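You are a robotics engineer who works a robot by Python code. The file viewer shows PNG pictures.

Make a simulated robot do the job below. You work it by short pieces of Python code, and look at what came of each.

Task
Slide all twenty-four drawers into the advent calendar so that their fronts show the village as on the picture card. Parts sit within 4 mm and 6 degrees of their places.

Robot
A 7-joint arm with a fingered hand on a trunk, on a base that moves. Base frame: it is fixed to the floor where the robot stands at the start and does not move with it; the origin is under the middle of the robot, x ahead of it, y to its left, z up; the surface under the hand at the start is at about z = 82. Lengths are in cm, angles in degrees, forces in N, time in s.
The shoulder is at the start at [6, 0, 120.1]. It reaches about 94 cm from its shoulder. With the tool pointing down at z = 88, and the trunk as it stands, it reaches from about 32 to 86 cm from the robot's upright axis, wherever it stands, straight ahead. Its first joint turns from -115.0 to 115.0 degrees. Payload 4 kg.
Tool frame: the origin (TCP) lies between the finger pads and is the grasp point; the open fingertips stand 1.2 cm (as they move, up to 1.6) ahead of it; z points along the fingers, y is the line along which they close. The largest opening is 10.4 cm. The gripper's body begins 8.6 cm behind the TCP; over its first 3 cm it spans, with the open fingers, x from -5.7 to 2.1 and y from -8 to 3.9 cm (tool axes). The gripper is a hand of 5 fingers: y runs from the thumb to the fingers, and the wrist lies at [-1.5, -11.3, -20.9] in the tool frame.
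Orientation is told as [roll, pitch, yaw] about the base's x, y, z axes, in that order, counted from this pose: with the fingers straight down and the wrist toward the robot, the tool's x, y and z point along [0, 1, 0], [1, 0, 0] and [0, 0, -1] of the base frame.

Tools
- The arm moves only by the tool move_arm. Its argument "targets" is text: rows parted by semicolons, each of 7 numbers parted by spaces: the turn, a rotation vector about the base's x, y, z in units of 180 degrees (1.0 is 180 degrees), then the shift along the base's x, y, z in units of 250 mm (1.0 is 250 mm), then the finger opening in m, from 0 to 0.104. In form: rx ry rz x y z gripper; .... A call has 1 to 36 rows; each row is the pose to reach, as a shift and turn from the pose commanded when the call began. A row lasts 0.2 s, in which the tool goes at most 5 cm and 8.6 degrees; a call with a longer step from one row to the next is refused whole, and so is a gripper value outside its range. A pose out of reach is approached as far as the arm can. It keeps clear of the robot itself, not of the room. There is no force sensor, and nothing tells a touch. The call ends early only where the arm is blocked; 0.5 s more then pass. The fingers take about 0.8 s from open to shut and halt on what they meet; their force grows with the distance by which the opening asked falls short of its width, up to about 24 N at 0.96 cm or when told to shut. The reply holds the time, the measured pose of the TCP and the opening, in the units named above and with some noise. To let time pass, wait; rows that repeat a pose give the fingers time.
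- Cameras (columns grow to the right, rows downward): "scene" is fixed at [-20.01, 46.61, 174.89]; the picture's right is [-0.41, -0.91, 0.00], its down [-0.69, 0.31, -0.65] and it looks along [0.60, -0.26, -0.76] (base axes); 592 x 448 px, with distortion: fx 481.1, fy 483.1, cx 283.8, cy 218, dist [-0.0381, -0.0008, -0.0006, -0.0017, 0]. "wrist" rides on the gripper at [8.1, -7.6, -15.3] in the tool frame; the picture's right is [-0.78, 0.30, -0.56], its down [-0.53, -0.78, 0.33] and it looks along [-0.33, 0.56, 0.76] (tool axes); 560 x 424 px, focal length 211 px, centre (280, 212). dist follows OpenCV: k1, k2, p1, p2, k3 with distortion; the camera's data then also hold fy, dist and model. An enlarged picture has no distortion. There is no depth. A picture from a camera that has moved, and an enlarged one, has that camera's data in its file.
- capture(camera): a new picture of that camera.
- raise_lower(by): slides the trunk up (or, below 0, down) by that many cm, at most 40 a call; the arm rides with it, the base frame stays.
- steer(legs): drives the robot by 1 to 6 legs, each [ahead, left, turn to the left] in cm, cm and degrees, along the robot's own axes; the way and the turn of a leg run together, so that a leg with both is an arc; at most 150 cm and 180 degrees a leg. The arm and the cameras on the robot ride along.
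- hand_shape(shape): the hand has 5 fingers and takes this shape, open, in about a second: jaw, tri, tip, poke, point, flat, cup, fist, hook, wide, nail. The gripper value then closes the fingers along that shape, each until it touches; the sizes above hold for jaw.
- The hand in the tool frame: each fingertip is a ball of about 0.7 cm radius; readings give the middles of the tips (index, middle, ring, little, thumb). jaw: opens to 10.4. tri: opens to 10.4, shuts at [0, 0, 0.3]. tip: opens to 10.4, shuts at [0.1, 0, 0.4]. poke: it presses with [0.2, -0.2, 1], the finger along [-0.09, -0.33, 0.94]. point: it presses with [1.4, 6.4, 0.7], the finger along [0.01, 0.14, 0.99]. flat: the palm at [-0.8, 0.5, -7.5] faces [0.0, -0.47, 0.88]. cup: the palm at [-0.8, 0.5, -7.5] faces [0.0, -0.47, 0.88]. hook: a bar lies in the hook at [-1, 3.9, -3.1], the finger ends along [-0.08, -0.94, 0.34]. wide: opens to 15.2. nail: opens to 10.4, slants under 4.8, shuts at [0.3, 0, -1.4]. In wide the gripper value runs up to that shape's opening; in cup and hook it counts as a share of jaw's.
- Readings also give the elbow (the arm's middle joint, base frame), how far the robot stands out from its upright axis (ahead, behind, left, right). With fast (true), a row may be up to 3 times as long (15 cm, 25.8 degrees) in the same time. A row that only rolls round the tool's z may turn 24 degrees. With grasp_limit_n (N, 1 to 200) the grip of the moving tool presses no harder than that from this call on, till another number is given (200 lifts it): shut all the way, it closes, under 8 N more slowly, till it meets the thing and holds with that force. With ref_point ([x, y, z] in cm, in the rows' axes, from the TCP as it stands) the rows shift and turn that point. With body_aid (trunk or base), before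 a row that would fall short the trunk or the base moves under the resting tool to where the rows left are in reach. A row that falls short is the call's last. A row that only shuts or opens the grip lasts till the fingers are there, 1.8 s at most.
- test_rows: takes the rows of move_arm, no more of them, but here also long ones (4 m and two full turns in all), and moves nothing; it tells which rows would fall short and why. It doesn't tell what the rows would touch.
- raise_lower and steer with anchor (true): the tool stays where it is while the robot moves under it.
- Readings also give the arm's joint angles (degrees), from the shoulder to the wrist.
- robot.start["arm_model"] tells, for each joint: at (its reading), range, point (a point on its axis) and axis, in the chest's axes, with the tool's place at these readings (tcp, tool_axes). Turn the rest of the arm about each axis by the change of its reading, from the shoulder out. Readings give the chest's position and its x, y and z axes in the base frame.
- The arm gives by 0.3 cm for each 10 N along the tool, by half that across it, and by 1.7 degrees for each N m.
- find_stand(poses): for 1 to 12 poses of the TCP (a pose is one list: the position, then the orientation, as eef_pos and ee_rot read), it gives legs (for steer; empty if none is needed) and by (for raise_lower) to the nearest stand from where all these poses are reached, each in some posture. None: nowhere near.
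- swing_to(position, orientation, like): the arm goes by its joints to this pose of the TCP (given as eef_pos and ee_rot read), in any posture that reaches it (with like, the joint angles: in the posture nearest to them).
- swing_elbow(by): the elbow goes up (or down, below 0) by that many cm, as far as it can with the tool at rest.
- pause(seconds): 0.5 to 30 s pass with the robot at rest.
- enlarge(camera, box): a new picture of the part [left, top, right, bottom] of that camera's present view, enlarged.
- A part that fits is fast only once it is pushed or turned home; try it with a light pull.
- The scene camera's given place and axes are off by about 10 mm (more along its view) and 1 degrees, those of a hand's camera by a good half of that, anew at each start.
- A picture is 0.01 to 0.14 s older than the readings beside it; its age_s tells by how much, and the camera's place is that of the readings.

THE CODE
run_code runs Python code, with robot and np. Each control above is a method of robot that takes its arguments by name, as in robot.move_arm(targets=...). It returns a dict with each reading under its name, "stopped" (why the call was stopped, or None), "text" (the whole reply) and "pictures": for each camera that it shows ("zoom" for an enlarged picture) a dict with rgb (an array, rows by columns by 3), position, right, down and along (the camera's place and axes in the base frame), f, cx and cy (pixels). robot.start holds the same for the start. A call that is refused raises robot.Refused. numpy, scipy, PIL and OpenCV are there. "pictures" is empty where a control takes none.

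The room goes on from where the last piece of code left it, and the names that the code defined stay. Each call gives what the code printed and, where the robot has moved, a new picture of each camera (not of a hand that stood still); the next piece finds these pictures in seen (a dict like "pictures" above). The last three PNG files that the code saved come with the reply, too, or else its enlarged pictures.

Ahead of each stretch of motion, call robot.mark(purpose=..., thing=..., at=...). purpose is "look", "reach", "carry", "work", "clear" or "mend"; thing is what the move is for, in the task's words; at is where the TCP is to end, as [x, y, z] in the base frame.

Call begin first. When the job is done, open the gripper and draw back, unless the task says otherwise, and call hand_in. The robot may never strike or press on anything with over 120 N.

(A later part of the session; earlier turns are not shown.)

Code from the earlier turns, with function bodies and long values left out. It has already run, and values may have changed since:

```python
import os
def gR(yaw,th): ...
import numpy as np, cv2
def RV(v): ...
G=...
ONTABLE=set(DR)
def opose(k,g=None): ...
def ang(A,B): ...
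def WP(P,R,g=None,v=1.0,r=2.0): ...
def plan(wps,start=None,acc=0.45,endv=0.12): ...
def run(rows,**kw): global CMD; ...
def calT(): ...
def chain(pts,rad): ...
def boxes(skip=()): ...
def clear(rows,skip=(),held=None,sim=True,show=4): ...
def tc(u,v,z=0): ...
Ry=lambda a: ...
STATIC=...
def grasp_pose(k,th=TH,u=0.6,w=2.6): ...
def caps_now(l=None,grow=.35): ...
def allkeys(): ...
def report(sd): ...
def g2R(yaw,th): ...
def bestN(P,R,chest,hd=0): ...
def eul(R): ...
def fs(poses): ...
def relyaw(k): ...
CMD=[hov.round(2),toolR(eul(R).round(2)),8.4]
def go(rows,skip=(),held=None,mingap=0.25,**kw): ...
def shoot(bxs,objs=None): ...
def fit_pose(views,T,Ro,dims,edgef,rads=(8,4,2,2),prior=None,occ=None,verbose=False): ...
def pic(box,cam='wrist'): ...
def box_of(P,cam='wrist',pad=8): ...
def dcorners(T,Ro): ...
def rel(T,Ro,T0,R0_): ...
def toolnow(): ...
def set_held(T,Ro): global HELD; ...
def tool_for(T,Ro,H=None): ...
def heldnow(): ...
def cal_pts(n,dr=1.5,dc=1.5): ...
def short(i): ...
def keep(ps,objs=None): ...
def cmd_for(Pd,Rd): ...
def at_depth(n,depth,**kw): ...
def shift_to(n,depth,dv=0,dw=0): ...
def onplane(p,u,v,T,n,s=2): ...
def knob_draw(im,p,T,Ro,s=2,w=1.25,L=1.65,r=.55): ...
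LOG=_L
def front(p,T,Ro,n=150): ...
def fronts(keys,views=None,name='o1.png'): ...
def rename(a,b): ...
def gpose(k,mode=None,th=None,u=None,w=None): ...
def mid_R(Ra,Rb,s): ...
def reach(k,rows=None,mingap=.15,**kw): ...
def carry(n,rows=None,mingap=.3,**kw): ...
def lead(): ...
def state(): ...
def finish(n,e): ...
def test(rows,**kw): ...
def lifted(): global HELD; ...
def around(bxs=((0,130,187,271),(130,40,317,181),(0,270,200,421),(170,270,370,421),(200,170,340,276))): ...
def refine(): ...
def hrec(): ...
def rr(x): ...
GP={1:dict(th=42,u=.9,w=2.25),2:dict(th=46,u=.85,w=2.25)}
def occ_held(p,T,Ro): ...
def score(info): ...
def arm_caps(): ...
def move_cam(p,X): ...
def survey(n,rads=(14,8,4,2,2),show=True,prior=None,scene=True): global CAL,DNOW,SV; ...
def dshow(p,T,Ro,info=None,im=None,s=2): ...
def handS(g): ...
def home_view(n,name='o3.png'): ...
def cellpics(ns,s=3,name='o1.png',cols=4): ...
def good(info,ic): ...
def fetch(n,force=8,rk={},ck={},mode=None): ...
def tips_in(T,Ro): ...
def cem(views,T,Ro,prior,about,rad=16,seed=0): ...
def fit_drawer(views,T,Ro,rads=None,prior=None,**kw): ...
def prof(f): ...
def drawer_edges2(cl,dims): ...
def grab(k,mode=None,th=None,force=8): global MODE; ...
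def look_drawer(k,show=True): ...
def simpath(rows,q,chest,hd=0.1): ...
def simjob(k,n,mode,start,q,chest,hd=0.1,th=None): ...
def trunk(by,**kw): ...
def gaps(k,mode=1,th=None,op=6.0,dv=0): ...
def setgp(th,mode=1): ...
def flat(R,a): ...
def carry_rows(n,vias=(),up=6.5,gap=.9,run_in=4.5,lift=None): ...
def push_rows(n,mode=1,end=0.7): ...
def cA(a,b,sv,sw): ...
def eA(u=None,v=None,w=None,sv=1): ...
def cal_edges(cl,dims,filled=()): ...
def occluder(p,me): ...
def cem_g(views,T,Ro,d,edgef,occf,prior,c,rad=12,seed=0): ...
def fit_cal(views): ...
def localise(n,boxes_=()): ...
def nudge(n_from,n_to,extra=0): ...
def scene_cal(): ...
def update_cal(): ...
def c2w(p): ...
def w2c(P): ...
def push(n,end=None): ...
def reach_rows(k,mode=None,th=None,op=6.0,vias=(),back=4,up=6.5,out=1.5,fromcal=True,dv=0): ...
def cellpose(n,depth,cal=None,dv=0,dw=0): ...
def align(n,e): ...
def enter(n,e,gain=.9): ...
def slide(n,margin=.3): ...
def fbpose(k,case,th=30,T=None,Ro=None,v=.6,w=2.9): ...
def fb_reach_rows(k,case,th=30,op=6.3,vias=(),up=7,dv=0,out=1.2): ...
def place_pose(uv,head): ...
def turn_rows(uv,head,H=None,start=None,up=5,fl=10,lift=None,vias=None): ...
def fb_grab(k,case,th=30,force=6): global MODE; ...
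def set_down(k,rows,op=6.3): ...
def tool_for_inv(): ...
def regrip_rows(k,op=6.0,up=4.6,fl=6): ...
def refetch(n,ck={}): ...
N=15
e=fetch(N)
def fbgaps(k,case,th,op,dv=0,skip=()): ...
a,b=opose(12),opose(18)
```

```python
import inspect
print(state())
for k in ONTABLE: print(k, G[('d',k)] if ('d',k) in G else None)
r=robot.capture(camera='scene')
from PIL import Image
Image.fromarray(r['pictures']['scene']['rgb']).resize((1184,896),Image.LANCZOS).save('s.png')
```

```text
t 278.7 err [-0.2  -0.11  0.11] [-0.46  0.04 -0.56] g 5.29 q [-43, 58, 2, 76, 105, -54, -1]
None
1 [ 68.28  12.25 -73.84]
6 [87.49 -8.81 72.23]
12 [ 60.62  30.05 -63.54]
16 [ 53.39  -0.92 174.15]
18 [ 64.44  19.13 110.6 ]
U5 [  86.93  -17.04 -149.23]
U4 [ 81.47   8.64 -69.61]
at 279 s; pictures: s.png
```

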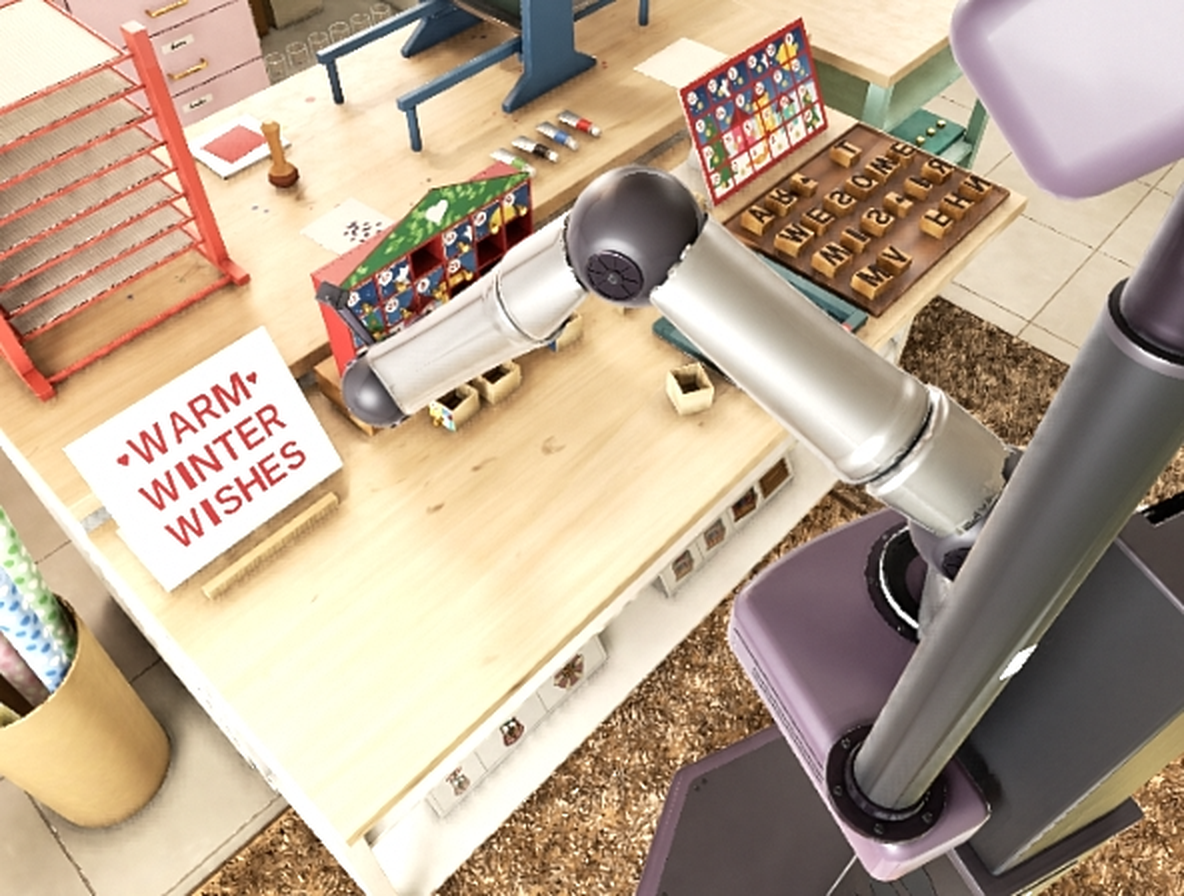

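```python
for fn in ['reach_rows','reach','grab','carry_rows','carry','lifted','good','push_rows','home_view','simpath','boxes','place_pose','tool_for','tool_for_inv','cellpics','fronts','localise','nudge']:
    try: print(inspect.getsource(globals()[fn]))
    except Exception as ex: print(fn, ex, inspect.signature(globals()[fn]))
print(STATIC); print(G['dd'],G['cd'],G['cal'],GP)
r1=fb_reach_rows(1,'T',34); print(test(r1), len(r1)); print(fbgaps(1,'T',34,6.3))
```

```text
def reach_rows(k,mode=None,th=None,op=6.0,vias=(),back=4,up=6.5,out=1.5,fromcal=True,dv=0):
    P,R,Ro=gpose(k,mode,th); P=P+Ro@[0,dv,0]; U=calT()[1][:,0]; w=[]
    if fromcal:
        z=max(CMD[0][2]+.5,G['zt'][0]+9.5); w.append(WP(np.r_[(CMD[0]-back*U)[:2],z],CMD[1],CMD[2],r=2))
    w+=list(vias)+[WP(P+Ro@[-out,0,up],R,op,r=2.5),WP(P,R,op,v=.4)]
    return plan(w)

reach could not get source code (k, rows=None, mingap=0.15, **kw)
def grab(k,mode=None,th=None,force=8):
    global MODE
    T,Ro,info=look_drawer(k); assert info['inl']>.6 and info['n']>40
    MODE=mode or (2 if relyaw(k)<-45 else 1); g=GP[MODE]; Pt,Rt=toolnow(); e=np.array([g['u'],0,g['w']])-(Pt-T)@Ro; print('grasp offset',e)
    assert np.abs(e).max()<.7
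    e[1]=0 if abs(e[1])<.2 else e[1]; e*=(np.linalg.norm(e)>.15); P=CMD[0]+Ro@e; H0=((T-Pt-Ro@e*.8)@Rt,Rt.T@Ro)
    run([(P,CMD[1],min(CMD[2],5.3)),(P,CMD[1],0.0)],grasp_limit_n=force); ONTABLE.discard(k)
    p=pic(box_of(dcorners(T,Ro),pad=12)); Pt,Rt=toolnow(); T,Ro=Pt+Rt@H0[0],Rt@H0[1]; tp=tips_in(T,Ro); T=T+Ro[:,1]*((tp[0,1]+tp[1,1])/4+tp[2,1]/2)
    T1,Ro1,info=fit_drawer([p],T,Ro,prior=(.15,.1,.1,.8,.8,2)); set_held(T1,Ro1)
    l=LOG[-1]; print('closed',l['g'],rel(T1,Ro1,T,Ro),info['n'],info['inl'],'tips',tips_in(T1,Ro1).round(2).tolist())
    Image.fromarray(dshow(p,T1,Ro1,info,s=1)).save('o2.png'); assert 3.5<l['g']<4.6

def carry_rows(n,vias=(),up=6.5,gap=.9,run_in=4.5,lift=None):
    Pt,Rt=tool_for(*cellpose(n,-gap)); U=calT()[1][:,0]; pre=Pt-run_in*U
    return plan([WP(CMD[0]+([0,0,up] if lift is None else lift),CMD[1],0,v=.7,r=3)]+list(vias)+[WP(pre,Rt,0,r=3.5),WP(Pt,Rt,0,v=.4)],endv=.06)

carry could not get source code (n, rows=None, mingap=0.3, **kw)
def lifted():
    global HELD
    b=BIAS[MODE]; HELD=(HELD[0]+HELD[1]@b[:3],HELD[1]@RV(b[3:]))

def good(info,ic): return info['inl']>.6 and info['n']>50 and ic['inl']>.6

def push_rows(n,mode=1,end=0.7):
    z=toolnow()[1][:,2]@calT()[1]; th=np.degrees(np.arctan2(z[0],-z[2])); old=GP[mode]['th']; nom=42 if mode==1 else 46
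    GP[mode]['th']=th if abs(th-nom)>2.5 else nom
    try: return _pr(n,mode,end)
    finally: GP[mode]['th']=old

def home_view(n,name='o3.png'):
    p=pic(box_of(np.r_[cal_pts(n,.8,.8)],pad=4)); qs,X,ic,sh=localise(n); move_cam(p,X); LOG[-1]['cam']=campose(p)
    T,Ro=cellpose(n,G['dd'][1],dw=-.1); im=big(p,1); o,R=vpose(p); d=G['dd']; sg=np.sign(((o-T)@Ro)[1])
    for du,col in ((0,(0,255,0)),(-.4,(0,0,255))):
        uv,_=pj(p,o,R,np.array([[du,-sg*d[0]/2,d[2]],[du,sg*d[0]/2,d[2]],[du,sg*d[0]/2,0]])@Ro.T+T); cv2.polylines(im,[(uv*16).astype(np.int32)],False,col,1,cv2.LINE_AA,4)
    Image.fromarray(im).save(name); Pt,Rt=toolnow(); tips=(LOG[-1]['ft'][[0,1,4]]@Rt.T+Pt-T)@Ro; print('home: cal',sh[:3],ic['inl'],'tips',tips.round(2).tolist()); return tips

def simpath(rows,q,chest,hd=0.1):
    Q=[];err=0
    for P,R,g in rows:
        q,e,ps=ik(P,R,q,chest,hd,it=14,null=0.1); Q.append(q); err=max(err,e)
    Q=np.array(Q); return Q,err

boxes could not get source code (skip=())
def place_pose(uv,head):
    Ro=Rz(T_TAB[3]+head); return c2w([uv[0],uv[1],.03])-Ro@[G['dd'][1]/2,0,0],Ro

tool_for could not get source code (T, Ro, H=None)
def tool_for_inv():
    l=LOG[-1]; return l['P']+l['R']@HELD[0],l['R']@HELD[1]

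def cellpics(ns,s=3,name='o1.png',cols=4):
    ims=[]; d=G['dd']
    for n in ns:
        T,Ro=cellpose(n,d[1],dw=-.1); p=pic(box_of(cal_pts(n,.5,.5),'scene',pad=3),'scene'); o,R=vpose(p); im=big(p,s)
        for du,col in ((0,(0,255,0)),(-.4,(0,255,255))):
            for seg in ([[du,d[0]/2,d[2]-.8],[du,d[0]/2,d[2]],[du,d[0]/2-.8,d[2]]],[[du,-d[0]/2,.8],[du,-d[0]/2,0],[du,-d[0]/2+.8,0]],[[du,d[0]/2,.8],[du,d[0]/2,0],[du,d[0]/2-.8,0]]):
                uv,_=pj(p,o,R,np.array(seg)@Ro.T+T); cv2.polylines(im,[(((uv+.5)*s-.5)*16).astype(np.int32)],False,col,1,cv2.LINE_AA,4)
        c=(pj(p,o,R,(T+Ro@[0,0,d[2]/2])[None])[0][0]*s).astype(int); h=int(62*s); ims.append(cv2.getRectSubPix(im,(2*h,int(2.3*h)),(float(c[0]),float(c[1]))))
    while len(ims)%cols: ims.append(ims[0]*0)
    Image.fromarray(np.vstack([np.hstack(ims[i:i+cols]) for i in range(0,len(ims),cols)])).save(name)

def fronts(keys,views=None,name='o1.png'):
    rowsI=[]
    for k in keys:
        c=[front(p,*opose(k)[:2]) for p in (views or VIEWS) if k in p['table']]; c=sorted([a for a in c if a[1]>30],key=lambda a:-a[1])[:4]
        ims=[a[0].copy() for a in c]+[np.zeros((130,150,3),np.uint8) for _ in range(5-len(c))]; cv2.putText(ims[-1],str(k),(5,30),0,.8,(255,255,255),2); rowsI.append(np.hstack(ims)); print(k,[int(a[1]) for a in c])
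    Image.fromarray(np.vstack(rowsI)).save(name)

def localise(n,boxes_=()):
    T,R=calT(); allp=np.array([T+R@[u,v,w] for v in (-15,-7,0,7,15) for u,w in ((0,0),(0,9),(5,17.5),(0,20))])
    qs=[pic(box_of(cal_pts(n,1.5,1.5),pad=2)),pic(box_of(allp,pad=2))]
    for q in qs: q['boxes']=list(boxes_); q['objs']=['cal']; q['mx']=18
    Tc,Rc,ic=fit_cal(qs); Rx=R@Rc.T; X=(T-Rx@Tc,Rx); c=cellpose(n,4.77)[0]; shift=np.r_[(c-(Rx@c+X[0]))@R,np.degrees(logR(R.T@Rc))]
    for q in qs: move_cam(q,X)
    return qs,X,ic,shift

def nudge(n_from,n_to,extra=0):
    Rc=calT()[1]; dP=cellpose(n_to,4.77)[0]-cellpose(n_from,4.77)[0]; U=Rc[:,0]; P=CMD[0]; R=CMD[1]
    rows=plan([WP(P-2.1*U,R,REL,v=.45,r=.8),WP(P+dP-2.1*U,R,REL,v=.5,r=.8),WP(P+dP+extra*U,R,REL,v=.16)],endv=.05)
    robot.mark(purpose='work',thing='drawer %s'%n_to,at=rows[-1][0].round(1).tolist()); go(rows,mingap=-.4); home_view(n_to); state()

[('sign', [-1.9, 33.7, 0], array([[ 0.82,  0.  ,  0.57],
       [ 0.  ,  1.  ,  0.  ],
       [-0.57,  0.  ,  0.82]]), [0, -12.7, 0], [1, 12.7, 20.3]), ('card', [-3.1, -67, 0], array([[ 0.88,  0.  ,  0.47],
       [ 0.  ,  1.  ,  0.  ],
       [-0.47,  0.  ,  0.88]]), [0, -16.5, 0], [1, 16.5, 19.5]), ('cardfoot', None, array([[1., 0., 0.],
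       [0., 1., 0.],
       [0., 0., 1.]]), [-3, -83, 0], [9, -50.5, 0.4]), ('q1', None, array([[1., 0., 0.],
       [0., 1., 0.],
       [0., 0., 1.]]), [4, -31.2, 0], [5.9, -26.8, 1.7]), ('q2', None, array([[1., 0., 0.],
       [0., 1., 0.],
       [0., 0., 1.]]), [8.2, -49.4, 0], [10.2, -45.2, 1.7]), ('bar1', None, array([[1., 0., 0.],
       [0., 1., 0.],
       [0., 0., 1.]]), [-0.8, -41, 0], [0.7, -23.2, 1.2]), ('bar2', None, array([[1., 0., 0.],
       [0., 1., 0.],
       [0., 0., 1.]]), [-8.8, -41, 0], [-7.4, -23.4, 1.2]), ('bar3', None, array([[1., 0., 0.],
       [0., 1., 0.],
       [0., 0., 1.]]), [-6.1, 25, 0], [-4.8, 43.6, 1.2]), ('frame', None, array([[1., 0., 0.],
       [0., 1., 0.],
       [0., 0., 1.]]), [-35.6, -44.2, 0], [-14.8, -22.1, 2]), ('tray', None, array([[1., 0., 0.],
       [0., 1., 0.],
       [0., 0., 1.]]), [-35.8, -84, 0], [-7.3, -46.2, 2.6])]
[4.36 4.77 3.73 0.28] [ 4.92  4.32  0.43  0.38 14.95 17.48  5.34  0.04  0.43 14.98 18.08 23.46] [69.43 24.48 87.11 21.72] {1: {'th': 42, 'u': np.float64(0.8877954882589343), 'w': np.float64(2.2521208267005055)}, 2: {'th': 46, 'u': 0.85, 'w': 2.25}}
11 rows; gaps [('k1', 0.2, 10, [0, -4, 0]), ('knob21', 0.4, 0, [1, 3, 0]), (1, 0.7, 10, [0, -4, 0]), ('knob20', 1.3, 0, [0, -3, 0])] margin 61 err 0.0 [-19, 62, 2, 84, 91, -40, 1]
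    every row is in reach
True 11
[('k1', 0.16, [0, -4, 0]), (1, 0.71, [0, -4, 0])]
at 279 s; pictures: scene, wrist
```

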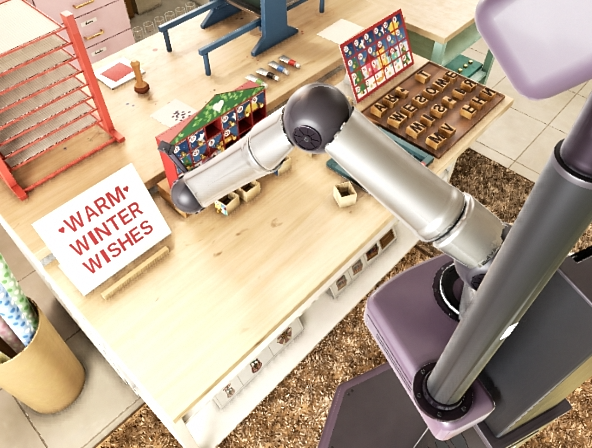

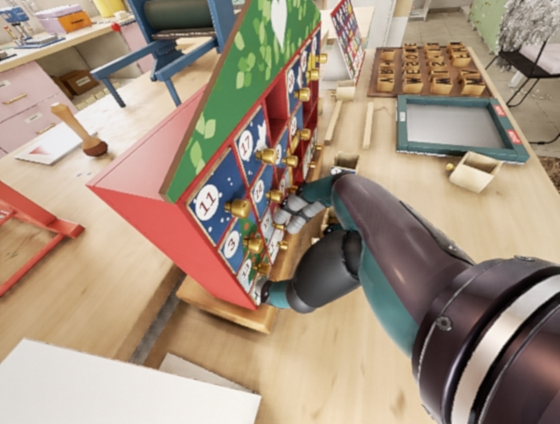

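```python
N=1
r1=fb_reach_rows(N,'T',34); robot.mark(purpose='reach',thing='drawer 1',at=r1[-1][0].round(1).tolist()); go(r1,mingap=.1); state()
fb_grab(N,'T',34)
for uv,h in (((-20,-3),-20),((-20,2),-20),((-19,-6),-25)):
    print(uv,h); test(turn_rows(uv,h),held=HELD)
```

```text
11 rows; gaps [('k1', 0.2, 10, [0, -4, 0]), ('knob21', 0.4, 0, [1, 3, 0]), (1, 0.7, 10, [0, -4, 0]), ('knob20', 1.3, 0, [0, -3, 0])] margin 61 err 0.0 [-19, 62, 2, 84, 91, -40, 1]
t 281.3 err [-0.03 -0.05  0.08] [-0.1   0.01  0.14] g 6.25 q [-24, 62, -6, 86, 95, -35, 2]
drawer 1 against model [-0.07  0.   -0.06 -0.13  0.16  0.56] 173 0.81
grasp offset [ 0.12 -0.05 -0.05]
closed 4.39 [-0.15  0.01  0.06 -0.36  0.34 -0.51] 136 0.89 tips [[5.39, 0.16, 3.09], [5.38, -1.25, 2.11], [-0.47, -0.57, 2.66]]
(-20, -3) -20
14 rows; gaps [('table', 0.0, 13, [-3, -3, 2]), ('plinth', 1.8, 0, [1, -3, 4]), ('knob35', 2.2, 0, [3, -2, 1]), ('cal', 3.3, 0, [3, -2, 1])] margin 33 err 0.0 [7, 53, 8, 116, -43, -37, 52]
    every row is in reach
(-20, 2) -20
14 rows; gaps [('table', 0.0, 13, [-3, -3, 2]), ('plinth', 1.8, 0, [1, -3, 4]), ('knob35', 2.2, 0, [3, -2, 1]), (18, 2.4, 5, [1, -3, 4])] margin 31 err 0.0 [-3, 53, 7, 119, -32, -39, 48]
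    every row is in reach
(-19, -6) -25
13 rows; gaps [('table', 0.0, 12, [-3, -3, 2]), ('plinth', 1.8, 0, [1, -3, 4]), ('knob35', 2.2, 0, [3, -2, 1]), (16, 2.5, 12, [-4, 2, -6])] margin 35 err 0.0 [9, 53, 8, 115, -40, -36, 52]
    every row is in reach
at 283 s; pictures: scene, wrist, o2.png
```

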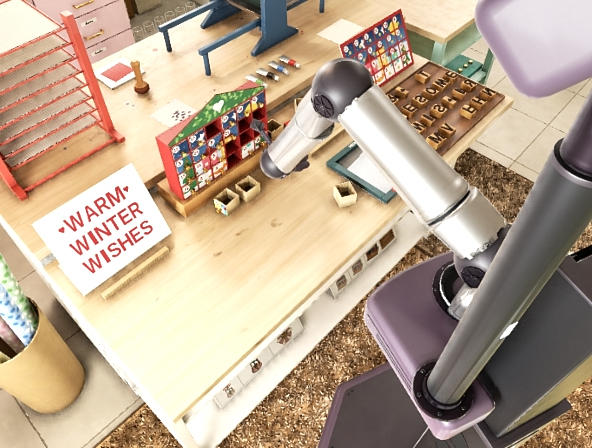

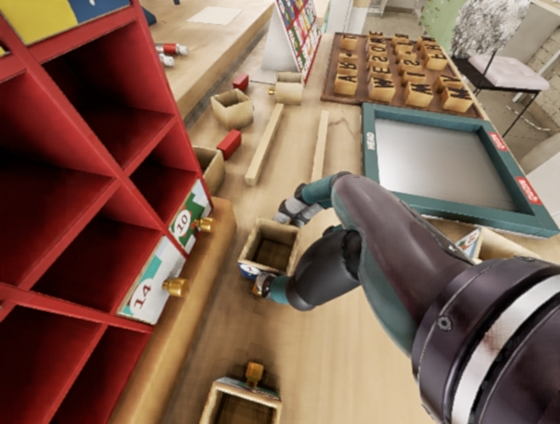

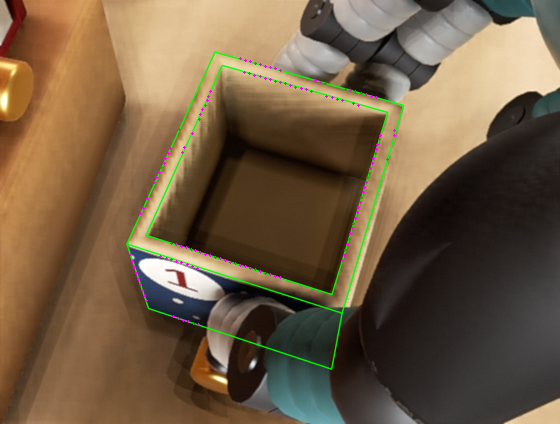

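```python
set_down(N,turn_rows((-20,0),-20))
print(test(regrip_rows(N)))
```

```text
14 rows; gaps [('table', 0.0, 13, [-3, -3, 2]), ('plinth', 1.8, 0, [1, -3, 4]), ('knob35', 2.2, 0, [3, -2, 1]), (18, 2.6, 5, [1, -3, 4])] margin 32 err 0.0 [1, 53, 7, 118, -36, -38, 50]
t 287.4 err [ 0.    0.17 -0.  ] [-0.11 -0.    0.22] g 6.45 q [2, 52, 8, 118, -37, -38, 50]
set down [-0.04 -0.09  0.1  -0.22 -0.24 -0.09] 143 0.75
16 rows; gaps [('table', 0.6, 15, [-1, 4, 0]), (1, 0.7, 0, [0, -4, 0]), ('k1', 1.8, 15, [-3, 1, -4]), (18, 6.7, 0, [-1, 5, -2])] margin 22 err 0.0 [-35, 59, 12, 105, 96, -64, 38]
    every row is in reach
True
at 287 s; pictures: scene, wrist, o1.png
```

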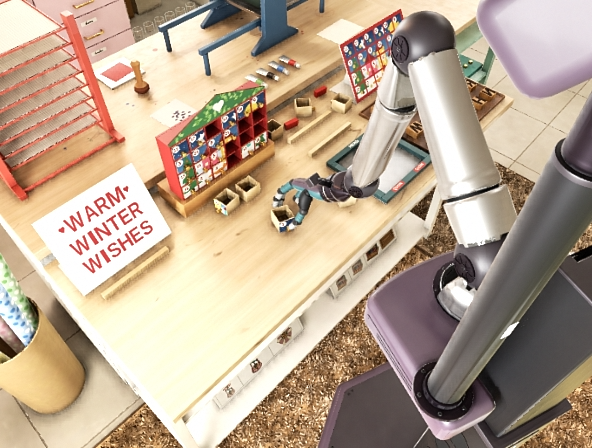

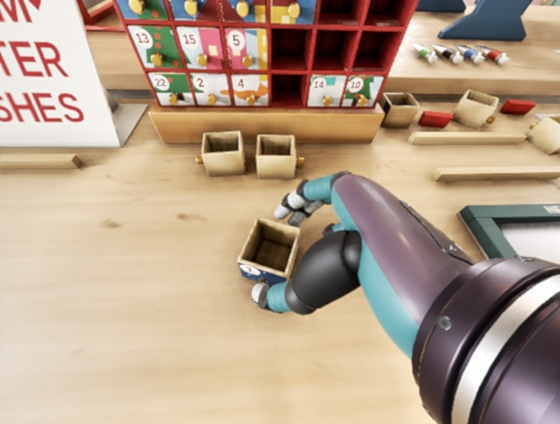

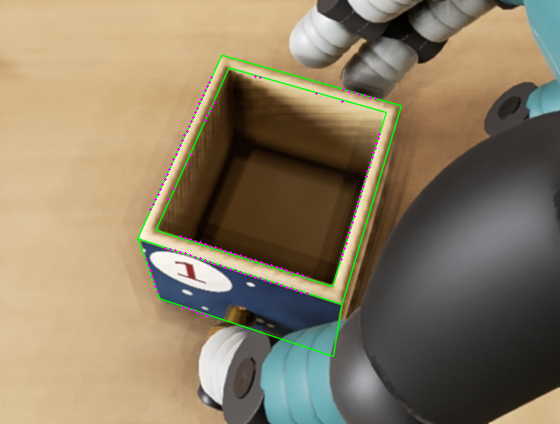

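```python
FAR={}
ims=[]
for k in ('U4',6,'U5',18,12):
    T0,Ro0,_=opose(k)
    try:
        p=pic(box_of(dcorners(T0,Ro0),pad=14)); T,Ro,info=fit_drawer([p],T0,Ro0,prior=(.3,.3,.12,.3,.3,3)); print(k,rel(T,Ro,T0,Ro0),info['n'],info['inl']); FAR[k]=[p]
        ims.append(cv2.resize(dshow(p,T,Ro,info,s=1),(420,318)))
    except Exception as ex: print(k,ex)
while len(ims)%3: ims.append(ims[0]*0)
Image.fromarray(np.vstack([np.hstack(ims[i:i+3]) for i in range(0,len(ims),3)])).save('far.png')
e=refetch(N); print(e)
```

```text
U4 [-0.16 -0.17  0.1  -0.02 -0.    0.47] 179 0.85
6 [ 0.01 -0.14 -0.04 -0.07 -0.04 -0.04] 160 0.88
U5 [-0.02  0.01 -0.01 -0.16 -0.14 -0.02] 99 0.81
18 [ 0.01  0.09  0.12  0.    0.03 -0.31] 172 0.99
12 [-0.01  0.03  0.04  0.13 -0.03  0.48] 195 0.87
16 rows; gaps [('table', 0.6, 15, [-1, 4, 0]), (1, 0.7, 0, [0, -4, 0]), ('k1', 1.8, 15, [-3, 1, -4]), (18, 6.7, 0, [-1, 5, -2])] margin 22 err 0.0 [-35, 59, 12, 105, 96, -64, 38]
t 291.1 err [ 0.01 -0.05  0.07] [-0.15  0.16  0.01] g 6.16 q [-35, 59, 13, 106, 95, -65, 39]
drawer 1 against model [ 0.05  0.03 -0.04  0.1   0.36 -0.01] 222 0.88
grasp offset [ 0.12 -0.04 -0.08]
closed 3.99 [ 0.04  0.05  0.05 -0.02 -0.36 -0.72] 199 0.93 tips [[1.62, -2.81, 2.52], [0.52, -2.76, 1.46], [0.9, 2.7, 2.03]]
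9 rows; gaps [('cal', 0.9, 8, [1, 0, 4]), ('gable', 0.9, 8, [4, 0, 2]), ('gable2', 0.9, 8, [4, 0, 2]), ('table', 1.6, 0, [1, 2, 4])] margin 44 err 0.0 [-24, 43, 18, 89, 96, -56, -6]
cell [-1.07  0.18  0.03 -0.36  0.35 -0.11] | slip [-0.02  0.03  0.02 -0.24 -0.02 -0.1 ] n [184] 0.84 | cal [-0.04 -0.05  0.09] 0.04 0.95
t 295.3 err [-0.09  0.14  0.19] [-0.15  0.28  0.  ] g 3.93 q [-25, 42, 17, 90, 96, -56, -6]
[-1.07  0.18  0.03 -0.36  0.35 -0.11]
at 295 s; pictures: scene, wrist, far.png, o2.png, o1.png
```

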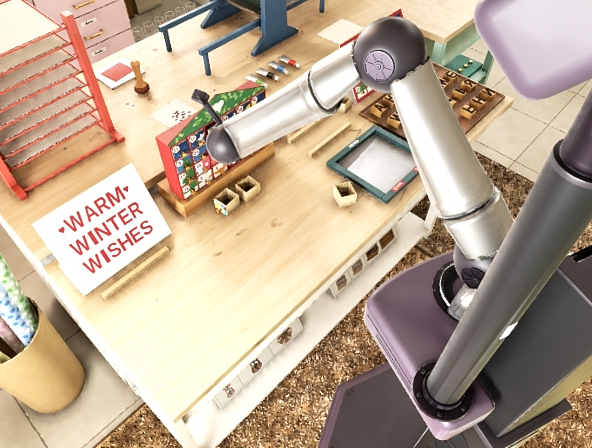

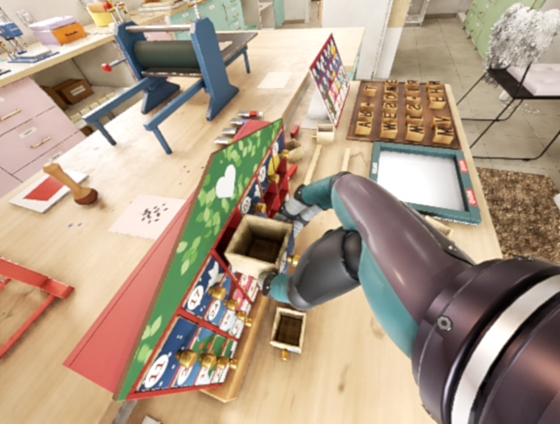

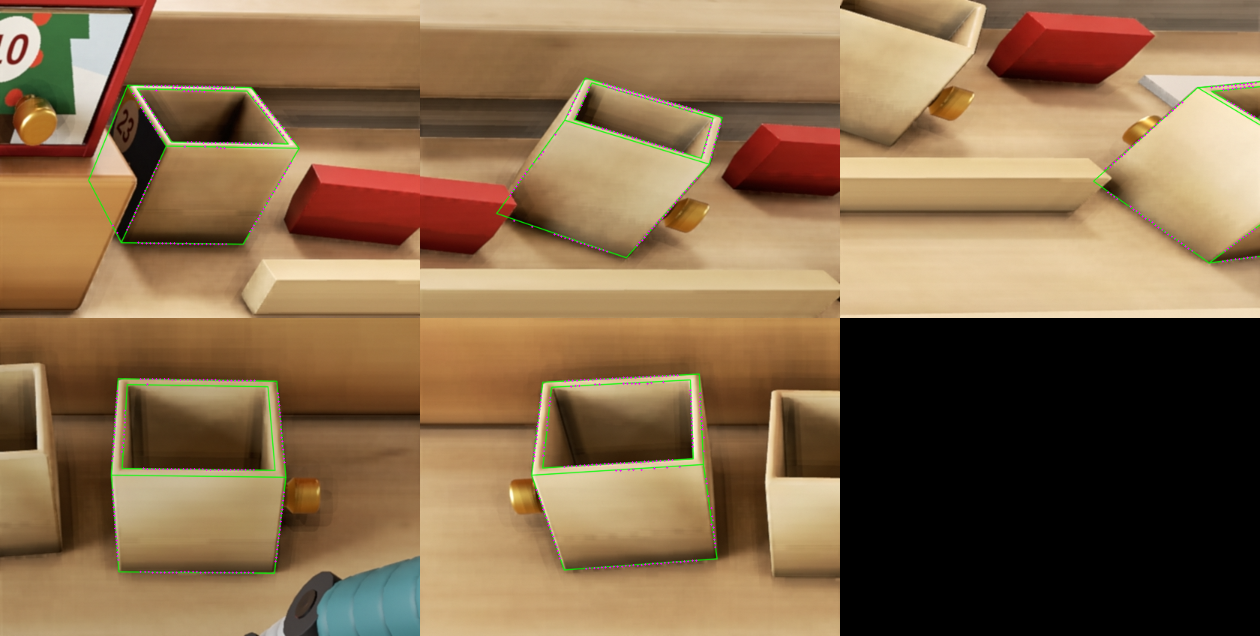

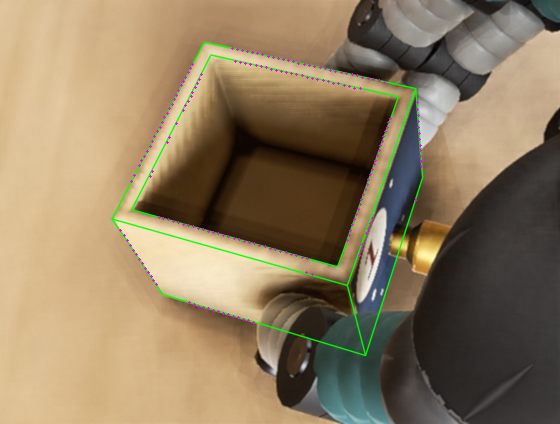

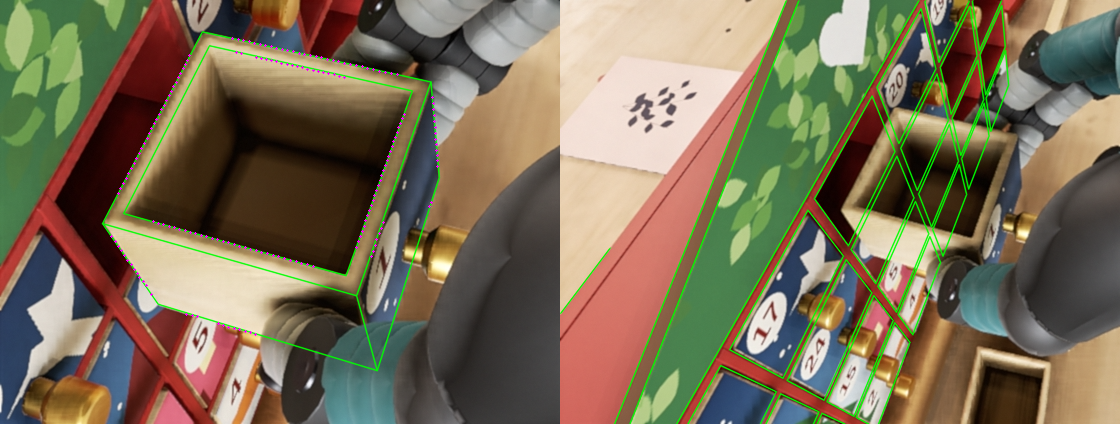

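```python
rename('U4',23); rename('U5',7); print(ONTABLE)
finish(N,e)
```

```text
{6, 7, 12, 16, 18, 23}
cell [-0.51 -0.05 -0.07 -0.36  0.26 -0.1 ] | slip [ 0.   -0.   -0.   -0.01 -0.02 -0.01] n [178] 0.85 | cal [0.01 0.1  0.11] 0.08 0.95
cell [ 0.53 -0.06  0.03  0.21  0.01 -0.56] | slip [ 0.02  0.06  0.05  0.61 -0.15 -0.48] n [148] 0.8 | cal [0.13 0.01 0.12] 0.06 0.96
cell [ 2.1  -0.06  0.01  0.38  0.29 -0.75] | slip [-0.01  0.02  0.01  0.17  0.24 -0.17] n [99] 0.78 | cal [-0.08  0.06  0.04] 0.02 0.95
9 rows; gaps [('cal', -0.0, 8, [1, 3, 0]), ('knob01', 0.4, 8, [0, -3, 0]), ('knob03', 0.5, 0, [-1, 4, 0]), ('gable', 0.6, 8, [1, 4, 0])] margin 54 err 0.0 [-25, 50, 22, 79, 96, -61, -10]
home: cal [-0.05 -0.01  0.13] 0.93 tips [[-0.95, -0.11, 2.4], [-2.32, -0.11, 1.18], [-1.86, 6.76, 1.89]]
t 301.2 err [-0.27 -0.05 -0.03] [-0.25  0.38 -0.2 ] g 5.29 q [-28, 48, 17, 81, 99, -60, -9]
at 301 s; pictures: scene, wrist, o1.png, o3.png
```

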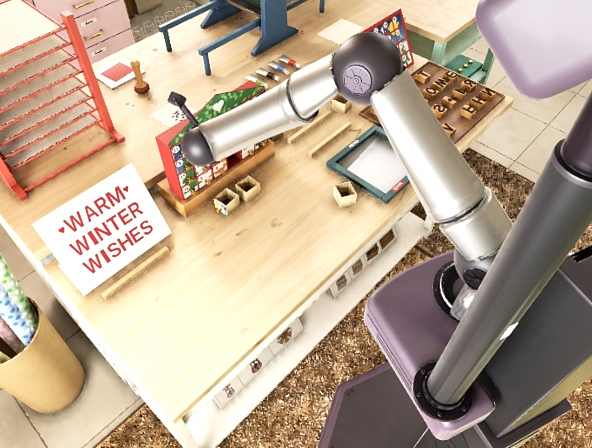

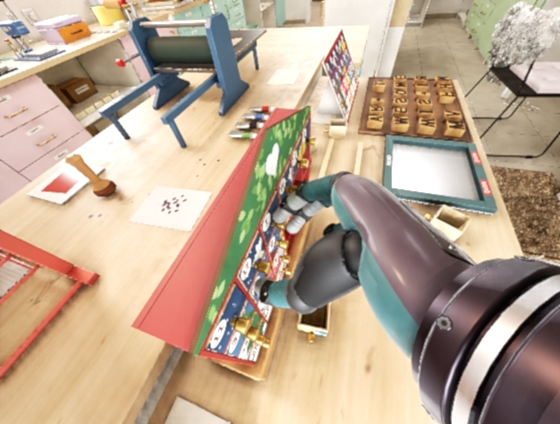

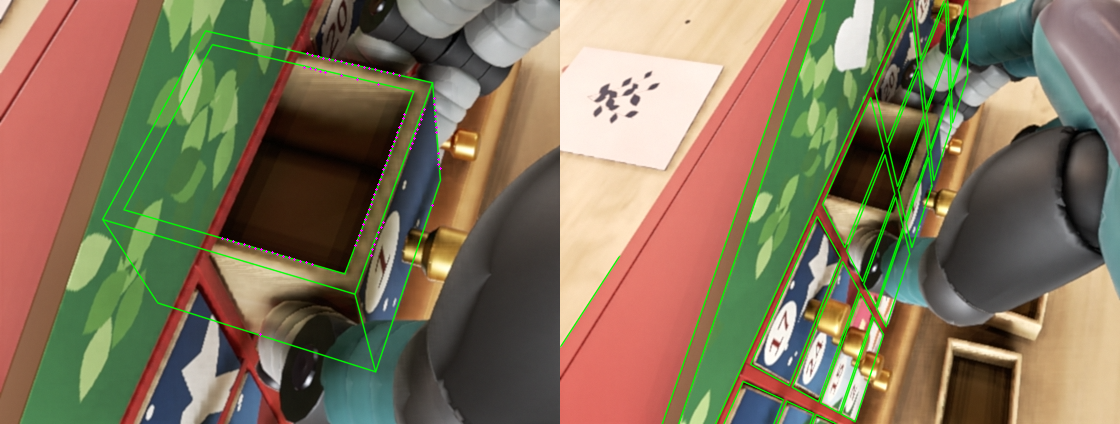

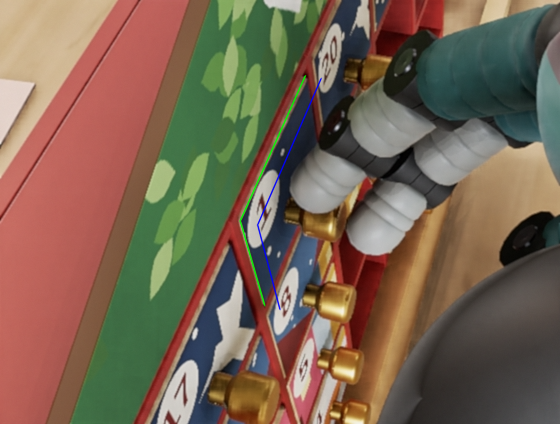

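```python
update_cal()
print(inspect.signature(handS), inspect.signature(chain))
h=handS(5.0); print(type(h), [np.shape(x) for x in h] if isinstance(h,tuple) else np.shape(h))
print(np.round(h,2) if not isinstance(h,tuple) else [np.round(x,2) for x in h])
print(LOG[-1]['ft'])
for b in boxes():
    if b[0] in ('plinth','cal',18,'k18'): print(b)
```

```text
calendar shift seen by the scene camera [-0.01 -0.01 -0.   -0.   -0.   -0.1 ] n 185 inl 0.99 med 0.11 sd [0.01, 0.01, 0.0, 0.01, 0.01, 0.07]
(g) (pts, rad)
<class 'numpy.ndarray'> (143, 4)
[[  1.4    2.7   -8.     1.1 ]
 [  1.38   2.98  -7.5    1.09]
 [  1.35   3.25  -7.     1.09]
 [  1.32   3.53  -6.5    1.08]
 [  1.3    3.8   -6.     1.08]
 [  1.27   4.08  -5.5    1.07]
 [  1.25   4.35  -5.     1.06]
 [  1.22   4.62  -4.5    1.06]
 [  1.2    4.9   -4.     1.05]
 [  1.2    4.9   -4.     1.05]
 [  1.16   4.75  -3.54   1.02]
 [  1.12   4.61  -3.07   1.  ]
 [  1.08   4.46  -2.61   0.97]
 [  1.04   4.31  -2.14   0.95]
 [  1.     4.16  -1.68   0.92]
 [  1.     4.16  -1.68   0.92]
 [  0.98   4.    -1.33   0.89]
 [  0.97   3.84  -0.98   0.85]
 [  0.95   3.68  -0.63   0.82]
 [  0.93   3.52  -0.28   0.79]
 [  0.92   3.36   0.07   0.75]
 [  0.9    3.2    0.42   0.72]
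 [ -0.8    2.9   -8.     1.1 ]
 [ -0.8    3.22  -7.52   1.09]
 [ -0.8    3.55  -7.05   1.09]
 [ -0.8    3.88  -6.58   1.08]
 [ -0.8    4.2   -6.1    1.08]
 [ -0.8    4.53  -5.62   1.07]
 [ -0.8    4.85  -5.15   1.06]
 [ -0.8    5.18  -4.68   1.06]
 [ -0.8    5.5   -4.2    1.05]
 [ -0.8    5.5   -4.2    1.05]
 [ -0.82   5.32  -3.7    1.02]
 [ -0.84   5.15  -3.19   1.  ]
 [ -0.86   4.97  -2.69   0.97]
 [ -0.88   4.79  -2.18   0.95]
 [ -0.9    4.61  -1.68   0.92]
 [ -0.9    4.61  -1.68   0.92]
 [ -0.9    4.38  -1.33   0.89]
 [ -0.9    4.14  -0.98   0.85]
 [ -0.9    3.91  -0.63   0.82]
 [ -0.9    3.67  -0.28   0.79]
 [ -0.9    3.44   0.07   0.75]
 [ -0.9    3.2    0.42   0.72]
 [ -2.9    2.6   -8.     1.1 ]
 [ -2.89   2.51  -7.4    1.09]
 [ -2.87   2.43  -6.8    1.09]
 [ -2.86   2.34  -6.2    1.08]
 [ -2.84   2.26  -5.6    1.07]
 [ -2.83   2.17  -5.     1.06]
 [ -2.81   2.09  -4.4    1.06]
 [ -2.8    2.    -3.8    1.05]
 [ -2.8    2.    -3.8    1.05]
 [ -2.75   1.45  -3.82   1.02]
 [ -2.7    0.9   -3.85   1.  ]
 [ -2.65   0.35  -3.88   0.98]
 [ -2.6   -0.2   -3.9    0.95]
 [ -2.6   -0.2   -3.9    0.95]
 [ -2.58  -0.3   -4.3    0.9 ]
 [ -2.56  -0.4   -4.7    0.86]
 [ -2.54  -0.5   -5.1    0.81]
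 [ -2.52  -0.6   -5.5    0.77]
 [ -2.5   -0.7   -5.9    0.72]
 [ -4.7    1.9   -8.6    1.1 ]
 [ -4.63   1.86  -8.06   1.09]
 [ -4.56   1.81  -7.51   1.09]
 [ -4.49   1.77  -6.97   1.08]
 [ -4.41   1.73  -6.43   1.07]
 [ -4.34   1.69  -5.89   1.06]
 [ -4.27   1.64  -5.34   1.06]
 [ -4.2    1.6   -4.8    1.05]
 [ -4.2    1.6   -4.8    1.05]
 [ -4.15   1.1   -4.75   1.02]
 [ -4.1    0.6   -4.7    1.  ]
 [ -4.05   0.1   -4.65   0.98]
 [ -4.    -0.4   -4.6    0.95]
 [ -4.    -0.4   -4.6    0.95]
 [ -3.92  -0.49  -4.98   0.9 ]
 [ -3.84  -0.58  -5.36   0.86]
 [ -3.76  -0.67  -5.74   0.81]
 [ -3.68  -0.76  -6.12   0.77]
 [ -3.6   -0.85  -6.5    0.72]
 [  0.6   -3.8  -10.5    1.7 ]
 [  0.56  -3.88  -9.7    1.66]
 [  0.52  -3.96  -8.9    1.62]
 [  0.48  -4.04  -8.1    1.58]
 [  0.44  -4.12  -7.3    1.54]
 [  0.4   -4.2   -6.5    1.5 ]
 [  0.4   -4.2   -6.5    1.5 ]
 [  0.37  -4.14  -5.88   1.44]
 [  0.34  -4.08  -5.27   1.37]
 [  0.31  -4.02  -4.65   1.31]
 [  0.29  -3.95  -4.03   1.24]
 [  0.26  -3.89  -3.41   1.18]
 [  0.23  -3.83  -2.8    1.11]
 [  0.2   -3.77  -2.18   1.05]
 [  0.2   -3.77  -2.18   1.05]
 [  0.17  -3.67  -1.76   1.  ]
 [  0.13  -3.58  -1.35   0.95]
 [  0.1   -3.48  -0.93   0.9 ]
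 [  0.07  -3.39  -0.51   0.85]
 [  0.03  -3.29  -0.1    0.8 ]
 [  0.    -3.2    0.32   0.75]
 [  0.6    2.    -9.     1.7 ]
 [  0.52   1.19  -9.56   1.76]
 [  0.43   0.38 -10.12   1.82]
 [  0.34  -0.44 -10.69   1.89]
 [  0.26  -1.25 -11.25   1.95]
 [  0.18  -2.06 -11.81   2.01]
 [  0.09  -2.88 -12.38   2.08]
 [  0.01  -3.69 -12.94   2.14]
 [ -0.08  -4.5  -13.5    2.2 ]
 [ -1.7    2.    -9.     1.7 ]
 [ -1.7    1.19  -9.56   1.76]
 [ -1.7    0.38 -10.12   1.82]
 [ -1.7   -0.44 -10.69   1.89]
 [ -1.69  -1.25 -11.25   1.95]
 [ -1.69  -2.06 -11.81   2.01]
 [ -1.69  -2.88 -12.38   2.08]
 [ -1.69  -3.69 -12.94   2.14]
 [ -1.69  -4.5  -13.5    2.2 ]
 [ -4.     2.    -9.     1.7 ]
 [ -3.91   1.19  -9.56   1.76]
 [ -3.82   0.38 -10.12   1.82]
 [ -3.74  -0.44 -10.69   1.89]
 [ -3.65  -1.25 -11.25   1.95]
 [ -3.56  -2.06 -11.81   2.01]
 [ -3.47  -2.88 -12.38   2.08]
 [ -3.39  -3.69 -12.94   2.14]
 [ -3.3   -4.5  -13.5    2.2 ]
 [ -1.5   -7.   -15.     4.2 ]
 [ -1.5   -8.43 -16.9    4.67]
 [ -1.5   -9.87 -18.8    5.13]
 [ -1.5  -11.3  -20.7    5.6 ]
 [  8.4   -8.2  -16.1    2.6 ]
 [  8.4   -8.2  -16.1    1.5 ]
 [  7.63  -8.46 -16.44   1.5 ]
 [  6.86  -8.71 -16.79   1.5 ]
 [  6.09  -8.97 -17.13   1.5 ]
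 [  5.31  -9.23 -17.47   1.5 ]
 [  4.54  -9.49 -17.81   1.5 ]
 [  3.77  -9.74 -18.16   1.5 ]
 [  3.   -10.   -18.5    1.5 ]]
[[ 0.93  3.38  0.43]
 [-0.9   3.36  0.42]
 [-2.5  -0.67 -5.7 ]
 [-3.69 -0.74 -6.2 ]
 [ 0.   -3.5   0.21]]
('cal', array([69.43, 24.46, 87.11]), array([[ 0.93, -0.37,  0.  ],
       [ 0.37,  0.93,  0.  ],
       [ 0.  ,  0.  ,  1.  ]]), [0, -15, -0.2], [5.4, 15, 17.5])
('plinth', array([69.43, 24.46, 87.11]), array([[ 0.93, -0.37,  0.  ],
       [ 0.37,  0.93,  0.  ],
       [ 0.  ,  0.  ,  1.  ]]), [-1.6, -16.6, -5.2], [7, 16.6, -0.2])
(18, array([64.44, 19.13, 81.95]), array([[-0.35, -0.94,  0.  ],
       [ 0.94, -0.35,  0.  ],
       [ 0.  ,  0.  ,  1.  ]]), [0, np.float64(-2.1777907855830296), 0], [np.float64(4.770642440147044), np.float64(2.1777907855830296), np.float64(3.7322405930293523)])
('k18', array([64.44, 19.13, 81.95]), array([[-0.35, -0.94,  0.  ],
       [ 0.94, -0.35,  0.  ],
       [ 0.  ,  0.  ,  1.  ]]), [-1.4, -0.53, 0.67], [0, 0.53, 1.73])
at 301 s; pictures: 896_zoom.png, 897_zoom.png, 898_zoom.png
```

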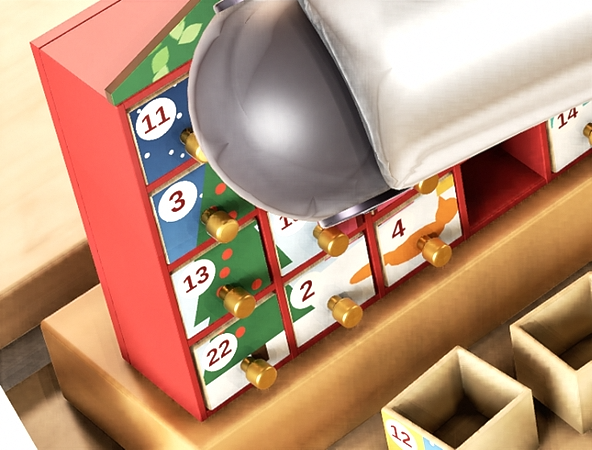

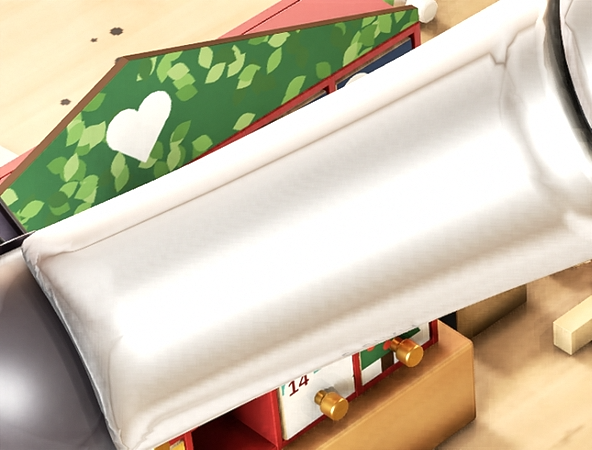

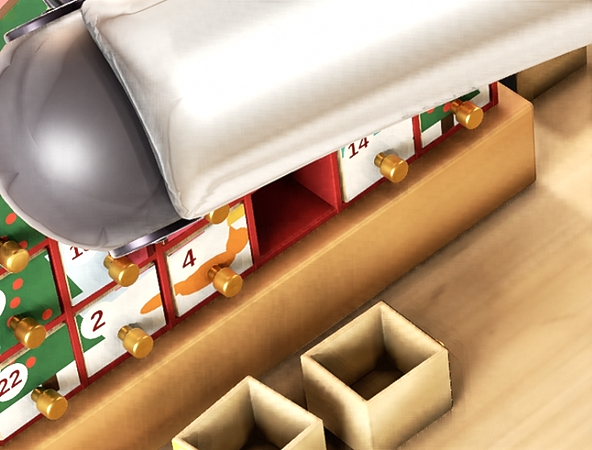

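```python
def wallgap(P,R,op,T,Ro):
    d=G['dd']; h=handS(op); X=(h[:,:3]@R.T+P-T)@Ro; t=d[3]; out={}
    for nm,lo,hi in (('front',[0,-d[0]/2,0],[t,d[0]/2,d[2]]),('back',[d[1]-t,-d[0]/2,0],[d[1],d[0]/2,d[2]]),('left',[0,d[0]/2-t,0],[d[1],d[0]/2,d[2]]),('right',[0,-d[0]/2,0],[d[1],-d[0]/2+t,d[2]]),('floor',[0,-d[0]/2,0],[d[1],d[0]/2,t])):
        q=np.maximum(np.array(lo)-X,X-np.array(hi)); out[nm]=round(float((np.linalg.norm(np.maximum(q,0),axis=1)+np.minimum(q.max(1),0)-h[:,3]).min()),2)
    return out
def inpose(k,th,op,w=2.0,v=0.5,fl=0,du=0,T=None,Ro=None):
    if T is None: T,Ro,_=opose(k)
    yaw=np.degrees(np.arctan2(Ro[1,0],Ro[0,0])); R=RV(Ro[:,0]*-fl)@gR(yaw,th); h=handS(op); tip=(h[21,:3]+h[43,:3])/2
    return T+Ro@[G['dd'][1]/2+du,v,w]-R@tip,R
T,Ro,_=opose(18)
for op in (5.2,6,7):
  for th in (0,8):
    for fl in (0,6):
        P,R=inpose(18,th,op,fl=fl,du=.1*(th>0)); o=clear([(P,R,op),(P+[0,0,2],R,op),(P+[0,0,4],R,op)],skip=(18,),sim=False,show=0)[0]
        print(op,th,fl,wallgap(P,R,op,T,Ro),[(n,round(float(v[0]),1)) for n,v in o[:3]],((R@[0,1,0])@Ro).round(2))
```

```text
5.2 0 0 {'front': 0.32, 'back': 0.23, 'left': 0.68, 'right': 0.16, 'floor': 1.0} [('table', 1.3), (12, 2.5), ('plinth', 2.6)] [ 0. -1.  0.]
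5.2 0 6 {'front': 0.32, 'back': 0.24, 'left': 0.68, 'right': 0.41, 'floor': 1.0} [('table', 0.7), (12, 2.5), ('plinth', 3.1)] [-0.   -0.99  0.1 ]
5.2 8 0 {'front': 0.12, 'back': 0.39, 'left': 0.68, 'right': 0.11, 'floor': 0.87} [('table', 1.2), ('plinth', 2.5), (12, 2.6)] [ 0. -1.  0.]
5.2 8 6 {'front': 0.16, 'back': 0.39, 'left': 0.66, 'right': 0.35, 'floor': 0.87} [('table', 0.7), (12, 2.6), ('plinth', 3.0)] [-0.   -0.99  0.1 ]
6 0 0 {'front': 0.32, 'back': 0.23, 'left': 0.68, 'right': 0.26, 'floor': 1.0} [('table', 1.3), (12, 2.5), ('plinth', 2.7)] [ 0. -1.  0.]
6 0 6 {'front': 0.32, 'back': 0.24, 'left': 0.68, 'right': 0.51, 'floor': 1.0} [('table', 0.6), (12, 2.5), ('plinth', 3.2)] [-0.   -0.99  0.1 ]
6 8 0 {'front': 0.12, 'back': 0.39, 'left': 0.68, 'right': 0.22, 'floor': 0.87} [('table', 1.2), (12, 2.6), ('plinth', 2.7)] [ 0. -1.  0.]
6 8 6 {'front': 0.16, 'back': 0.39, 'left': 0.66, 'right': 0.46, 'floor': 0.87} [('table', 0.6), (12, 2.6), ('plinth', 3.2)] [-0.   -0.99  0.1 ]
7 0 0 {'front': 0.32, 'back': 0.23, 'left': 0.68, 'right': 0.39, 'floor': 1.0} [('table', 1.3), (12, 2.5), ('plinth', 3.0)] [ 0. -1.  0.]
7 0 6 {'front': 0.32, 'back': 0.24, 'left': 0.68, 'right': 0.64, 'floor': 1.0} [('table', 0.5), (12, 2.4), ('plinth', 3.4)] [-0.   -0.99  0.1 ]
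7 8 0 {'front': 0.12, 'back': 0.39, 'left': 0.68, 'right': 0.36, 'floor': 0.87} [('table', 1.2), (12, 2.6), ('plinth', 2.9)] [ 0. -1.  0.]
7 8 6 {'front': 0.15, 'back': 0.39, 'left': 0.66, 'right': 0.58, 'floor': 0.87} [('table', 0.5), (12, 2.6), ('plinth', 3.4)] [-0.   -0.99  0.1 ]
at 301 s; pictures: none, as the robot has not moved
```

```python
N=18; U=calT()[1][:,0]; OPD=6.6
P,R=inpose(N,1,OPD,w=1.9,v=.7); Ph=P+[0,0,3.4]
r1=plan([WP(CMD[0]-4.5*U+[0,0,.3],CMD[1],CMD[2],r=3),WP(c2w([-13.5,0,14]),flat(mid_R(CMD[1],R,.55),12),OPD,r=8),WP(Ph+[0,0,2.5]-1.0*U,R,OPD,r=2),WP(Ph,R,OPD,v=.4)])
print(w2c(P),w2c(CMD[0])); test(r1)
save_g=G[('d',N)].copy(); G[('d',N)][:2]-=5*U[:2]
print(gaps(N,1,op=6.0)); Pg,Rg,Rog=gpose(N,1); G[('d',N)]=save_g
Q,err=simpath(r1+plan([WP(P-5.4*U,R,OPD),WP(Pg,Rg,6)],start=r1[-1]),LOG[-1]['q'],LOG[-1]['chest'] if 'chest' in LOG[-1] else None); print(Q.round(),err)
```

```text
[-11.09  -0.7    2.32] [-1.51  5.74 20.47]
16 rows; gaps [('knob02', 0.5, 0, [1, 3, 0]), (18, 0.8, 15, [-1, 4, 0]), ('knob01', 1.4, 0, [0, -3, 0]), ('cal', 1.6, 0, [1, 3, 0])] margin 36 err 0.0 [-13, 48, 6, 99, 12, -4, -17]
    every row is in reach
[]
[[-28.  47.  18.  82.  98. -59.  -8.]
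 [-28.  43.  17.  91.  95. -58.  -5.]
 [-27.  41.  16.  97.  88. -54.  -4.]
 [-27.  40.  14. 102.  80. -50.  -3.]
 [-26.  39.  12. 107.  71. -47.  -2.]
 [-25.  39.  11. 111.  61. -45.   1.]
 [-23.  39.   9. 114.  51. -43.   3.]
 [-20.  39.   9. 116.  41. -41.   3.]
 [-18.  39.   8. 116.  33. -37.   1.]
 [-16.  39.   7. 115.  28. -31.  -2.]
 [-15.  40.   7. 112.  23. -24.  -5.]
 [-14.  41.   6. 109.  19. -17.  -9.]
 [-14.  42.   6. 106.  16. -10. -12.]
 [-13.  43.   6. 103.  13.  -4. -15.]
 [-13.  46.   6. 100.  11.  -3. -16.]
 [-13.  48.   6.  99.  11.  -4. -16.]
 [-12.  48.   7. 101.  11.  -6. -16.]
 [-10.  49.   9. 106.  10. -12. -17.]
 [  3.  52.  20. 106.   2. -12. -16.]
 [ 14.  57.  30. 103.  -4.  -8. -15.]
 [ 23.  64.  39. 100.  -9.  -3. -15.]
 [ 30.  72.  47.  96. -12.   3. -17.]
 [ 34.  78.  52.  92. -13.   8. -19.]
 [ 37.  82.  56.  90. -13.  11. -20.]
 [ 37.  84.  57.  88. -13.  13. -21.]] 4.713207304057789e-14
at 301 s; pictures: scene, wrist
```

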